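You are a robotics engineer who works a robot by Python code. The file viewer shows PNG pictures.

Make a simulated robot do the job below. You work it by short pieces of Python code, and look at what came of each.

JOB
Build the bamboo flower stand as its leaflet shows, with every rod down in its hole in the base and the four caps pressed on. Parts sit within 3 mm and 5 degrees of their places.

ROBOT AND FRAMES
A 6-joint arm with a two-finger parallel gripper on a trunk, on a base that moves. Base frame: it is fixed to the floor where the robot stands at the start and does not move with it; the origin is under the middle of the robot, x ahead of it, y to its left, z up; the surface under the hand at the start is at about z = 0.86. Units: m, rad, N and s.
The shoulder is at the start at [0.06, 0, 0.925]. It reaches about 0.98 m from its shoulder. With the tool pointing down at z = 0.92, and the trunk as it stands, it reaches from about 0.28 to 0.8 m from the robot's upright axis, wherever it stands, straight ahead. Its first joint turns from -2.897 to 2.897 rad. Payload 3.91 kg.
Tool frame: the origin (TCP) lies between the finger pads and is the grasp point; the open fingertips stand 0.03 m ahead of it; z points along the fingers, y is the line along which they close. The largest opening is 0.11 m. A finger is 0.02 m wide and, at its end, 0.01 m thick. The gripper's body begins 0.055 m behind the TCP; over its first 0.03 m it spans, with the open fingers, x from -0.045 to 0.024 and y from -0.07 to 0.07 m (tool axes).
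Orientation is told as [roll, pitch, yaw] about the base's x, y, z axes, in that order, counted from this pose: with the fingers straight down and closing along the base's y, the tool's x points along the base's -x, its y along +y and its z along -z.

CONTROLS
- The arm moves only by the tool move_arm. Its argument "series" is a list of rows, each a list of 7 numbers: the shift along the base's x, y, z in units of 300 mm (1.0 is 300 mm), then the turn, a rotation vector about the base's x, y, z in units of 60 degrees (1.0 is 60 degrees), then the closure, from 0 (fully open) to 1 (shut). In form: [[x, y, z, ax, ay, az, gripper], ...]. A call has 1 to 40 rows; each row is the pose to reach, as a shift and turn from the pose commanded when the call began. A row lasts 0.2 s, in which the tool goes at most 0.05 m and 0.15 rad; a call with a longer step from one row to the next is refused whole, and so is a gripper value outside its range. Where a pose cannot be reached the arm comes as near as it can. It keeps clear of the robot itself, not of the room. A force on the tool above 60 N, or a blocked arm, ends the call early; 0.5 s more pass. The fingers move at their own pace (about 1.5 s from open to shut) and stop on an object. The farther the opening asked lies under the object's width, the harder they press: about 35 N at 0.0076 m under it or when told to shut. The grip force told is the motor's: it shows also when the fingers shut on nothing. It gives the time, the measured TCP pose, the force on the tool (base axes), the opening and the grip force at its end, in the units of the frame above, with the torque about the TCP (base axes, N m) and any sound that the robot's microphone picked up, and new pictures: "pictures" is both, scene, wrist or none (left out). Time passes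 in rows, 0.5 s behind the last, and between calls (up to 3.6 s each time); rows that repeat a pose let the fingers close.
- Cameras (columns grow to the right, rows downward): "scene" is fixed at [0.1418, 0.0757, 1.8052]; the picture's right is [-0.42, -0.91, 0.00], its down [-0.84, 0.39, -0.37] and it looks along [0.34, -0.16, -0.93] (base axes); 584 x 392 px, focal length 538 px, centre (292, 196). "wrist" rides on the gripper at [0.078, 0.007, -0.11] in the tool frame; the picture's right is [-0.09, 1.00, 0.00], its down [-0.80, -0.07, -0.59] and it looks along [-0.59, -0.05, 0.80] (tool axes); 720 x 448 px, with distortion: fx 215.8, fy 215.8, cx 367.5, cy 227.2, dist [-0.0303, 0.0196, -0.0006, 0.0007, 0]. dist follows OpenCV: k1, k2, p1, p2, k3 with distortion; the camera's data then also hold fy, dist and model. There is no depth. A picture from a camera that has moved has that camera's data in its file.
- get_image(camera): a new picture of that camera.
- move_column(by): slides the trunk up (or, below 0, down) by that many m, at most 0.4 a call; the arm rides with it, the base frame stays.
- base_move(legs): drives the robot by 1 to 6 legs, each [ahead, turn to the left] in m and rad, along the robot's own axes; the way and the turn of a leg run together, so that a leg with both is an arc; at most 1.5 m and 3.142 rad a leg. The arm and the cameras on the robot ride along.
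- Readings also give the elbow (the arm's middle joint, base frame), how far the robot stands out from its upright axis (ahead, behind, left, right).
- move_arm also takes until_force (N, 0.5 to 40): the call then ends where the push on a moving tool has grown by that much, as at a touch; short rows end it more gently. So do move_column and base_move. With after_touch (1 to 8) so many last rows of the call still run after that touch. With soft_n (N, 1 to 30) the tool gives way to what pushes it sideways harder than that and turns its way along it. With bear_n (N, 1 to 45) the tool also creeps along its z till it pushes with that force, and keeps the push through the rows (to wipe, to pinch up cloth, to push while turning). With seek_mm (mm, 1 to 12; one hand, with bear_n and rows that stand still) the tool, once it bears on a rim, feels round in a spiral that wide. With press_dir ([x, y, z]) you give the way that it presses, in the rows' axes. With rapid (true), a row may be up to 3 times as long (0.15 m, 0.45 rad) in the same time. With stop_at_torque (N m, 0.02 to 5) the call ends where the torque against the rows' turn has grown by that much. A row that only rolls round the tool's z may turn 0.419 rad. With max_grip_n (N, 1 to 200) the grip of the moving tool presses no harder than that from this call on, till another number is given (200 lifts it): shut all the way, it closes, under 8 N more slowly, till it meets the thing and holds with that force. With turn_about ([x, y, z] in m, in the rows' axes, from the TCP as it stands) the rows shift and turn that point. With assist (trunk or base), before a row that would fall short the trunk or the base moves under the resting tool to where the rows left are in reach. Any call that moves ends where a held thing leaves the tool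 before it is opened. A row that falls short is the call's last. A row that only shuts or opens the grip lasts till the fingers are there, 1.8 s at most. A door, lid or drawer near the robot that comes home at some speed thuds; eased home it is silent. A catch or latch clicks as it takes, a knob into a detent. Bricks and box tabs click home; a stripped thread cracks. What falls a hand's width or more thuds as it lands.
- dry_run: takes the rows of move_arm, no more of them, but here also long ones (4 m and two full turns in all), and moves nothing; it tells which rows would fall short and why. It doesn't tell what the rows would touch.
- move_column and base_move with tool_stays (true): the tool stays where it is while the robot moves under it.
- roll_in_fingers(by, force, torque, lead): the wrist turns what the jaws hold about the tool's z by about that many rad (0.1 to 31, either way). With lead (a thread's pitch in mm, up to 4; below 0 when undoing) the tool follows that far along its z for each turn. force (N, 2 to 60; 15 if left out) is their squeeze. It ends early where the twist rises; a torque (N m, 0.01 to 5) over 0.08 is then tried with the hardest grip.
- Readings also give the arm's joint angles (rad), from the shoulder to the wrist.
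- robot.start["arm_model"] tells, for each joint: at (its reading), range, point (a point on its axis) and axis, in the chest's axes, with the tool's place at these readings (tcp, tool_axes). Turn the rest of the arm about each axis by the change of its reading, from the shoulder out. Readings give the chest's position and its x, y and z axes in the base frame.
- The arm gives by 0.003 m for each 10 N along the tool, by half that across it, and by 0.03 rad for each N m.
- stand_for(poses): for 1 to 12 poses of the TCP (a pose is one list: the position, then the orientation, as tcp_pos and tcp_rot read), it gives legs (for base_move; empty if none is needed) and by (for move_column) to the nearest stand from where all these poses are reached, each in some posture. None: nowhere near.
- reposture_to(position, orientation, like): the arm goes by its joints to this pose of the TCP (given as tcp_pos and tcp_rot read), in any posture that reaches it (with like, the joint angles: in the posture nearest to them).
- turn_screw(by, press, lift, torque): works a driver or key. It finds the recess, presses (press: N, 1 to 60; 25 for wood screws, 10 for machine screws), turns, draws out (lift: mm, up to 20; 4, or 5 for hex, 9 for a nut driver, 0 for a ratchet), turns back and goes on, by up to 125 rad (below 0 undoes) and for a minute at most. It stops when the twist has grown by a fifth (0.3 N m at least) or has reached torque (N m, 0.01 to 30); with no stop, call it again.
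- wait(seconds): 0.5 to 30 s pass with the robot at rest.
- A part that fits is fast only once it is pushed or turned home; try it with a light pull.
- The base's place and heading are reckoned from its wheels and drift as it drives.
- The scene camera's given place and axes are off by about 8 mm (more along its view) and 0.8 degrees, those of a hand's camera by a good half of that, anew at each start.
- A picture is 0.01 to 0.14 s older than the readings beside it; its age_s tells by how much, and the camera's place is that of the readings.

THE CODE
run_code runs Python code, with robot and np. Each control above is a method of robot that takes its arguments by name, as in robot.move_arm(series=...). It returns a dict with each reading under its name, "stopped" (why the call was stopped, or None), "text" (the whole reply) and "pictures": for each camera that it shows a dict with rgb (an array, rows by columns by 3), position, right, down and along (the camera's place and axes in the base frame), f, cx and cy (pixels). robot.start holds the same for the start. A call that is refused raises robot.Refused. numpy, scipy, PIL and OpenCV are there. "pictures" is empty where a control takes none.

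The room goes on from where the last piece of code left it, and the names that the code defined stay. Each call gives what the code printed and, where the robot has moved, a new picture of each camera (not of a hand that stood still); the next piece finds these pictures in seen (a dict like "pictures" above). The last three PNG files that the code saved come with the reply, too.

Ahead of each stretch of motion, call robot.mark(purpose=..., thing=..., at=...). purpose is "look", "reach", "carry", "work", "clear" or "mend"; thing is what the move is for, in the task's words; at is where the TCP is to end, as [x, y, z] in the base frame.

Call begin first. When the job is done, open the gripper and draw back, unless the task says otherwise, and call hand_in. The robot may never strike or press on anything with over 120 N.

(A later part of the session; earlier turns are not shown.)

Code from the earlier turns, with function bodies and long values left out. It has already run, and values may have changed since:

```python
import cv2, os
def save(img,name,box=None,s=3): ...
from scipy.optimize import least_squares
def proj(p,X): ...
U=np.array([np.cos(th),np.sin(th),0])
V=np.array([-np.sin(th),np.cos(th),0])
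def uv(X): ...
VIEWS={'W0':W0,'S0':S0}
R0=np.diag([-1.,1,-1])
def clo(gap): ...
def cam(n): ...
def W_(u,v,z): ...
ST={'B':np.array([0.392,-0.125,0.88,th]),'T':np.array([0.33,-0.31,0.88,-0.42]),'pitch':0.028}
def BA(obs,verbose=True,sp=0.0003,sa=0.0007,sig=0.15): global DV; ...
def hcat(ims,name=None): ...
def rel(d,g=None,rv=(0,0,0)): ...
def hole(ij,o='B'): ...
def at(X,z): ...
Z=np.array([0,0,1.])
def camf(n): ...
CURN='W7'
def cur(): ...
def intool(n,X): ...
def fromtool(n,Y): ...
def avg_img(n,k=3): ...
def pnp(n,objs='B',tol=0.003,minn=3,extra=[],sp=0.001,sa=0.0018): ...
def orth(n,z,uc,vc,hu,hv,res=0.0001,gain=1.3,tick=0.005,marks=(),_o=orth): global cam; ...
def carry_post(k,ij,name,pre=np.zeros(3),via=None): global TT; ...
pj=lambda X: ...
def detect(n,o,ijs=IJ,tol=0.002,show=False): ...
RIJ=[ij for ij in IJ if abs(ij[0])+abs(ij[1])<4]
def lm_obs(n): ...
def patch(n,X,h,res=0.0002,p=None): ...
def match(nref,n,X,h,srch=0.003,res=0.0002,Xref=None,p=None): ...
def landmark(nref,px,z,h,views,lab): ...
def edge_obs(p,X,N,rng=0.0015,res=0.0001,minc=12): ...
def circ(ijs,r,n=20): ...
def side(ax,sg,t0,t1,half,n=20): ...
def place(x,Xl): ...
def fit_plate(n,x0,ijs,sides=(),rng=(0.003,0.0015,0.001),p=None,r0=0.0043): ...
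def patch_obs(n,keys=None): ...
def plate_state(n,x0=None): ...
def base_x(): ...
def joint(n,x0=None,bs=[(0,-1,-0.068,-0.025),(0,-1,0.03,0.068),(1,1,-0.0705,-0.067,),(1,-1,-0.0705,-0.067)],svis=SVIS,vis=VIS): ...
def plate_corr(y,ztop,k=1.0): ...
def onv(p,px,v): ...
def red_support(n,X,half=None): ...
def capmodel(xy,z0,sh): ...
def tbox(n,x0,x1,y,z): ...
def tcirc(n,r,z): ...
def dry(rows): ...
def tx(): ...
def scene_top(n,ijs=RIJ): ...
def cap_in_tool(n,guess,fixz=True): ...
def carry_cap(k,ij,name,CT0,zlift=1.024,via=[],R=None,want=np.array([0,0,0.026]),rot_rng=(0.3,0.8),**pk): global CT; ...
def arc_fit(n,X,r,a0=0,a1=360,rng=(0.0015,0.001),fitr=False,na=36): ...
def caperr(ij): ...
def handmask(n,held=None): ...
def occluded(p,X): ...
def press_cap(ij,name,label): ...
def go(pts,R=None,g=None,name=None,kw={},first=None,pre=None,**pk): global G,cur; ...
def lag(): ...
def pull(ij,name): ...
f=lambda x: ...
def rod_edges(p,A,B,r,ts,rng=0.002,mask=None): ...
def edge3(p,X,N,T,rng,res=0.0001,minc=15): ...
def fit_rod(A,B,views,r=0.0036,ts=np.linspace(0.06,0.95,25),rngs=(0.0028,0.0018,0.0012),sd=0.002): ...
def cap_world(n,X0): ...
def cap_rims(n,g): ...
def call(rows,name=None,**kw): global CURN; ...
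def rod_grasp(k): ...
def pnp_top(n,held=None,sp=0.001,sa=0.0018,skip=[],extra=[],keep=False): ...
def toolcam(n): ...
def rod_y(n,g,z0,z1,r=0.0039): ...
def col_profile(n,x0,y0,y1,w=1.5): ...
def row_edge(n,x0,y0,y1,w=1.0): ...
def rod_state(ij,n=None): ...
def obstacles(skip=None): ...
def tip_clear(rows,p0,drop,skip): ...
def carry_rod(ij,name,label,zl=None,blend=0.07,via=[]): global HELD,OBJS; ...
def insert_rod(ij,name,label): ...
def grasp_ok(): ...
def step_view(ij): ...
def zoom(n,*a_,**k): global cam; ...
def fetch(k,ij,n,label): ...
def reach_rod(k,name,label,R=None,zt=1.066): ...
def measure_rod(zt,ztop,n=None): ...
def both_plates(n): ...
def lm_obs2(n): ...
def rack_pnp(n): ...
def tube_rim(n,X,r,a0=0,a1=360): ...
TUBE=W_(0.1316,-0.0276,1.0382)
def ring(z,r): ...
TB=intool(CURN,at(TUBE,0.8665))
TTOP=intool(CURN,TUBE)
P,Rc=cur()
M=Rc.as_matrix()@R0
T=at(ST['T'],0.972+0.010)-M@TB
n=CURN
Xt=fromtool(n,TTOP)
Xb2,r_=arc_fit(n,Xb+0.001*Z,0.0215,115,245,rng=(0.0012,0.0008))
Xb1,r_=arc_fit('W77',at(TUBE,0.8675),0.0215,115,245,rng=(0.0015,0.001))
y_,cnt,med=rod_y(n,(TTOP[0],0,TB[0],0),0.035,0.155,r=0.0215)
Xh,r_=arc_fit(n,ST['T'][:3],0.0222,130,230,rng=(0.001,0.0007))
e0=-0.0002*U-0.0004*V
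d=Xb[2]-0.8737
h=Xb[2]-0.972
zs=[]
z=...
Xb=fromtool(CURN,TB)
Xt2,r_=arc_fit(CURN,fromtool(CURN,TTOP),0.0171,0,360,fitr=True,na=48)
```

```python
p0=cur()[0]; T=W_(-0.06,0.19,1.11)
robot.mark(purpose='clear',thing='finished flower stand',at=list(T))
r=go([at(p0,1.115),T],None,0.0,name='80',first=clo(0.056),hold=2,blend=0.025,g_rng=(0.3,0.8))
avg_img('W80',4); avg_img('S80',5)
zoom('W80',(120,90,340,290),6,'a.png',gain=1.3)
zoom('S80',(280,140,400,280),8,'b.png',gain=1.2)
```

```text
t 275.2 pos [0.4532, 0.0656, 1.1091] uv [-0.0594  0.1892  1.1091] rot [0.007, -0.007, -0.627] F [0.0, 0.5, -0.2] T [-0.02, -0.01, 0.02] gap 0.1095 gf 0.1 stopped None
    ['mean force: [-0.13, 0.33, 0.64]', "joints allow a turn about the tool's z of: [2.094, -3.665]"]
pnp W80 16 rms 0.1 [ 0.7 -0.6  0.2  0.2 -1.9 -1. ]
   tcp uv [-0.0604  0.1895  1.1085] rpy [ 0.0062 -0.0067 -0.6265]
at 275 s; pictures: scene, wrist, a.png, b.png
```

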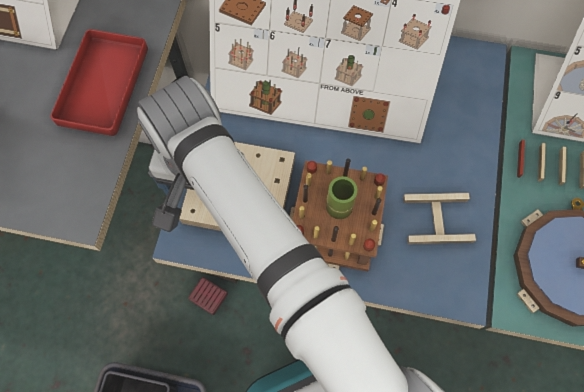

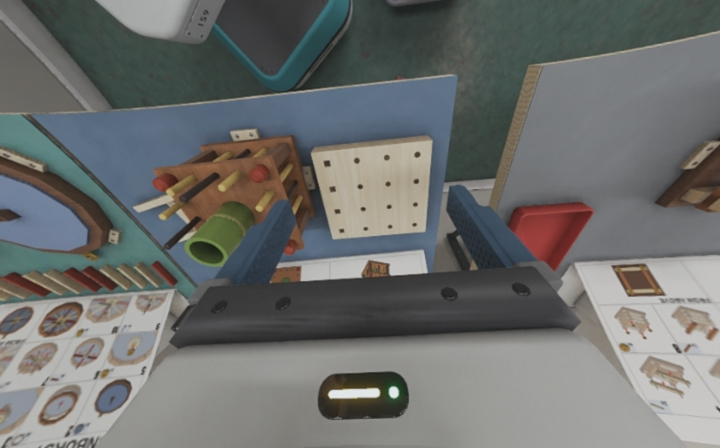

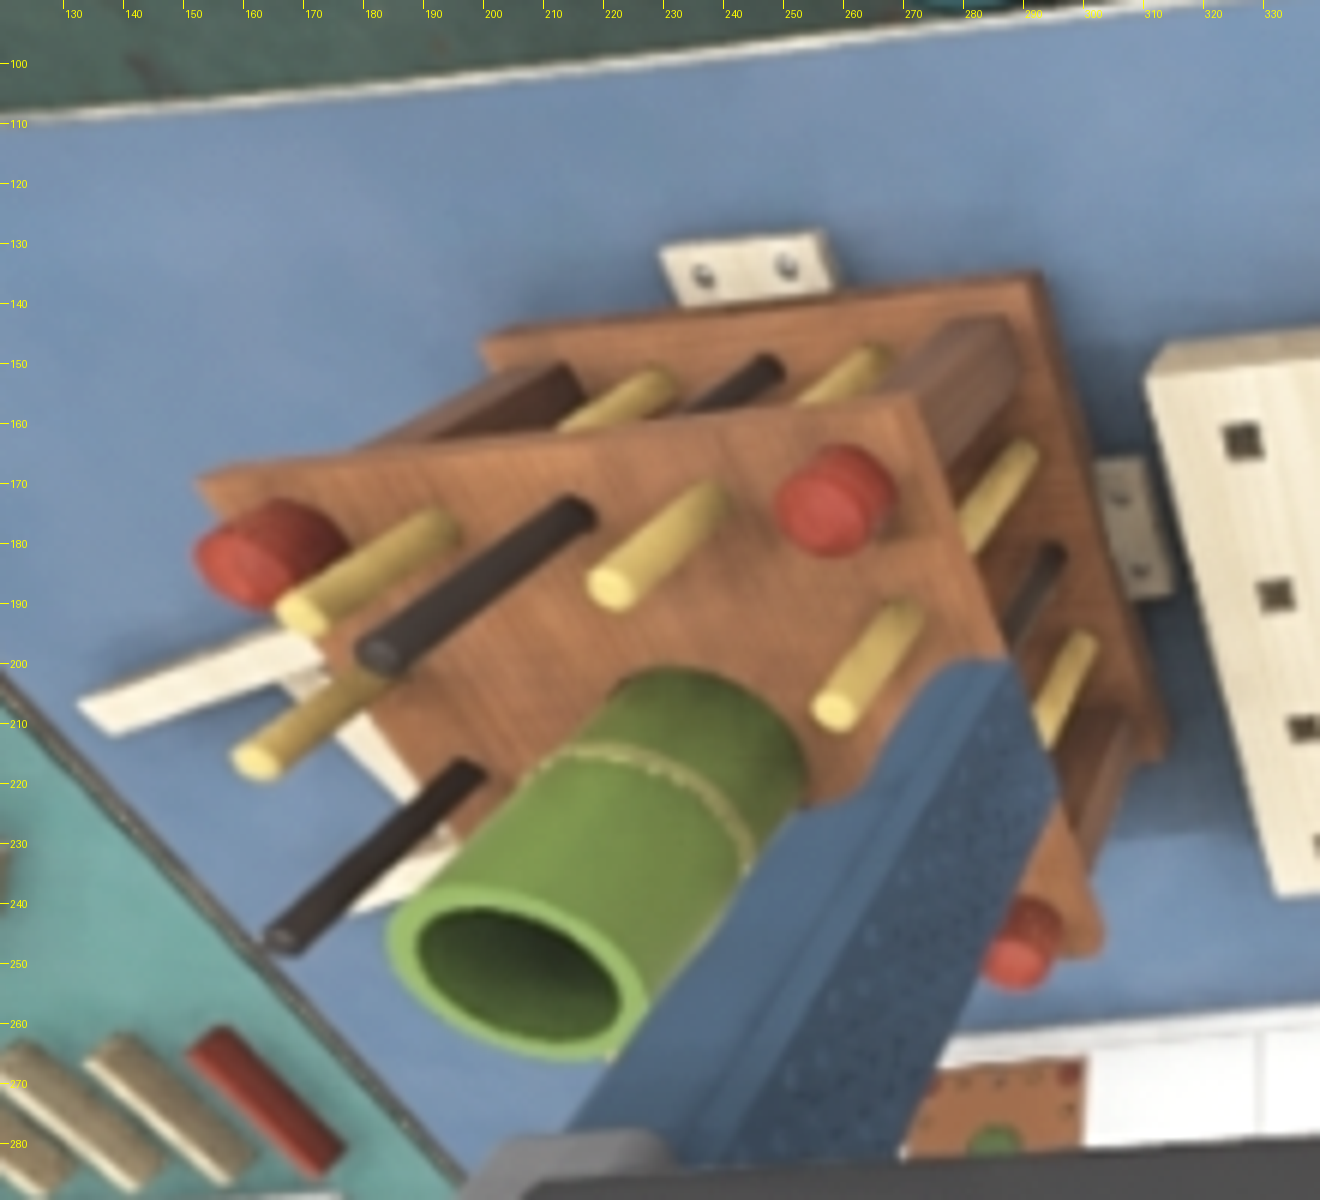

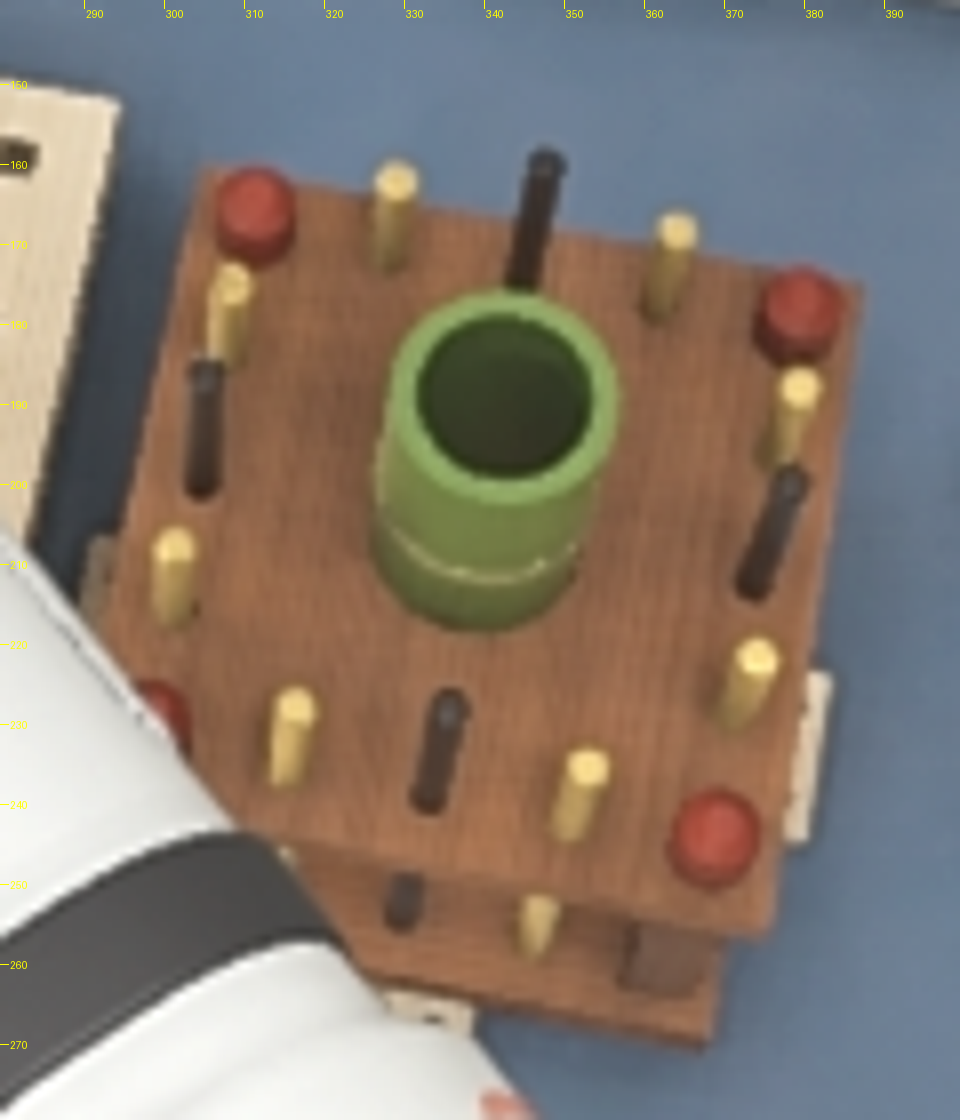

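```python
VS=['W76','W77','W78','W79','W80','S80']
DV['W76']=np.zeros(6); pnp('W76','',extra=lm_obs2('W76'))
def top_fit(X0,r,views,held):
    """3-D centre of a round top from its far rim in several views"""
    x=np.array(X0,float); used=[]
    for rg in (0.002,0.0012):
        O=[];used=[]
        for n in views:
            p=camf(n); d=(x-p['position']); a0=np.arctan2(d[1],d[0]); a=a0+np.linspace(-1.45,1.45,16); N=np.c_[np.cos(a),np.sin(a),0*a]
            q=proj(p,x+r*N).round().astype(int); h,w=p['rgb'].shape[:2]
            if q.min()<5 or q[:,0].max()>w-6 or q[:,1].max()>h-6 or d@p['along']<0.03: continue
            if n[0]=='W' and handmask(n,held.get(n))[q[:,1],q[:,0]].any(): continue
            O.append((p,N,*edge_obs(p,x+r*N,N,rg))); used.append(n)
        f=lambda y:np.r_[np.concatenate([((proj(p,y+r*N)-q)*nq).sum(1)[ok]/0.3 for p,N,q,nq,ok in O]),(y-X0)/np.array([0.002,0.002,0.01])]
        x=least_squares(f,x,x_scale=1e-3,loss='cauchy').x
    return x,used
held={'W76':(0,0.005,-0.003,0.06),'W77':(0,0.022,-0.008,0.16),'W78':(0,0.022,-0.008,0.165),'W79':(0,0.022,-0.008,0.07)}
for ij in RIJ:
    dark=0 in ij; X,u_=top_fit(at(hole(ij,'T'),1.029 if dark else 1.009),0.0037,VS,held); e=X-hole(ij,'T')
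    print(ij,'dark' if dark else 'light','top z %.4f'%X[2],'off mm',(np.array([e@U,e@V])*1000).round(1),u_)
for ij in [(-2,-2),(-2,2),(2,-2),(2,2)]:
    X,u_=top_fit(at(hole(ij,'T'),0.988),0.0086,VS,held); e=X-hole(ij,'T'); print('cap',ij,'rim z %.4f'%X[2],(np.array([e@U,e@V])*1000).round(1),u_)
X,u_=top_fit(at(ST['T'],1.047),0.0171,['W80','S80'],{}); print('tube top',uv(X),u_)
for n in ['W80','S80']: print(n,[ (z,uv(arc_fit(n,at(ST['T'],z),0.0171,0,360,na=48,rng=(0.003,0.001))[0])[0,:2]) for z in (1.045,1.047)])
dif=np.abs(cv2.GaussianBlur(VIEWS['S0']['rgb'],(3,3),0).astype(int)-cv2.GaussianBlur(VIEWS['S80']['rgb'],(3,3),0)).max(2)
save(np.clip(dif*4,0,255).astype(np.uint8),'a.png',None,2)
```

```text
pnp W76 16 rms 0.1 [ 0.   0.3  1.3  0.7 -1.7 -0.4]
(-2, -1) light top z 1.0105 off mm [ 0.  -0.1] ['W76', 'W78', 'W79', 'W80', 'S80']
(-2, 0) dark top z 1.0302 off mm [0.1 0. ] ['W76', 'W78', 'W79', 'W80', 'S80']
(-2, 1) light top z 1.0109 off mm [0.3 0.3] ['W76', 'W78', 'W79', 'W80', 'S80']
(-1, -2) light top z 1.0110 off mm [-0.4  0. ] ['W76', 'W78', 'W79', 'W80', 'S80']
(-1, 2) light top z 1.0108 off mm [-0.3  0.9] ['W76', 'W78', 'W79', 'S80']
(0, -2) dark top z 1.0309 off mm [-0.1  0.5] ['W76', 'W78', 'W79', 'W80', 'S80']
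(0, 2) dark top z 1.0321 off mm [-0.3 -0.3] ['W78', 'W79', 'S80']
(1, -2) light top z 1.0103 off mm [ 0.1 -0.2] ['W76', 'W77', 'W78', 'W80', 'S80']
(1, 2) light top z 1.0128 off mm [-1.1  0.2] ['W78', 'S80']
(2, -1) light top z 1.0110 off mm [0.2 0.3] ['W76', 'W77', 'S80']
(2, 0) dark top z 1.0293 off mm [0.4 0.4] ['W77', 'S80']
(2, 1) light top z 1.0105 off mm [0.3 0.3] ['W77', 'S80']
cap (-2, -2) rim z 0.9877 [-0.3  0.6] ['W76', 'W78', 'W79', 'W80', 'S80']
cap (-2, 2) rim z 0.9872 [0.2 0.5] ['W76', 'W78', 'W79', 'W80', 'S80']
cap (2, -2) rim z 0.9877 [-0.4  0.2] ['W76', 'W77', 'S80']
cap (2, 2) rim z 0.9865 [0.3 0.2] ['W77', 'S80']
tube top [[0.0058 0.0045 1.0455]] ['S80']
W80 [(1.045, array([0.0062, 0.004 ])), (1.047, array([0.0045, 0.0062]))]
S80 [(1.045, array([0.006 , 0.0045])), (1.047, array([0.0052, 0.0046]))]
at 275 s; pictures: a.png
```

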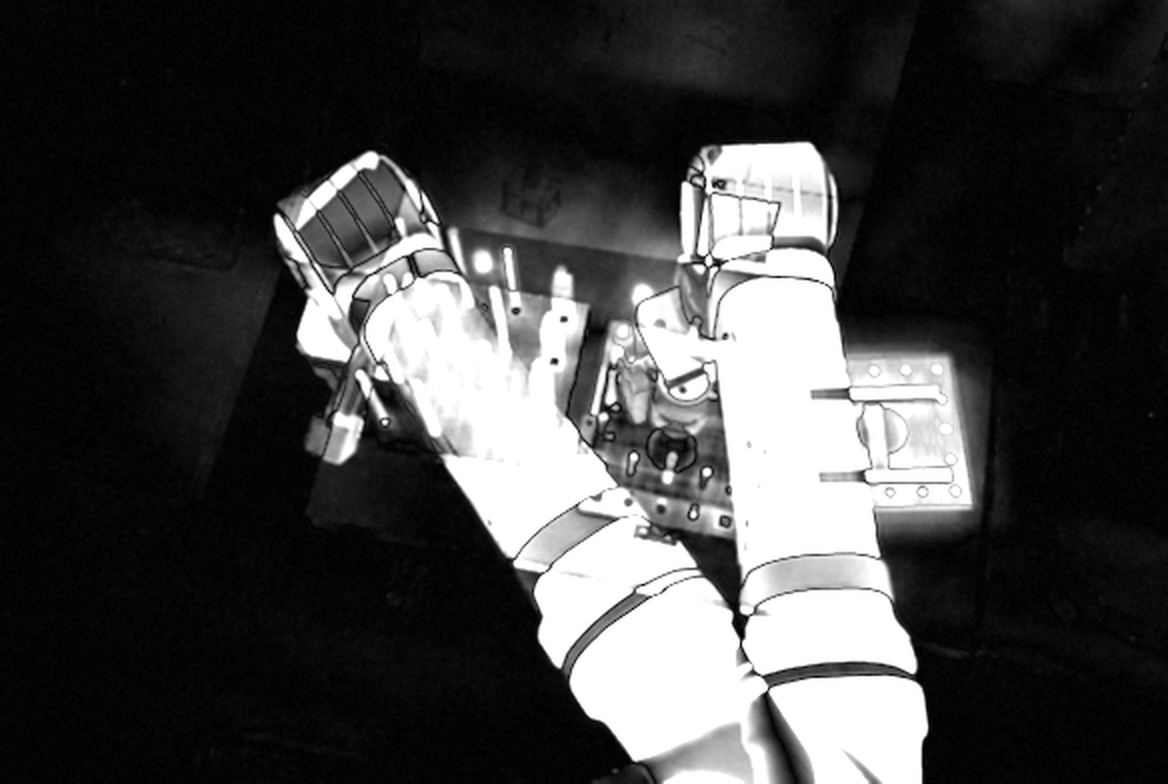

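Request:
hand_in()

```text
Handed in.
```

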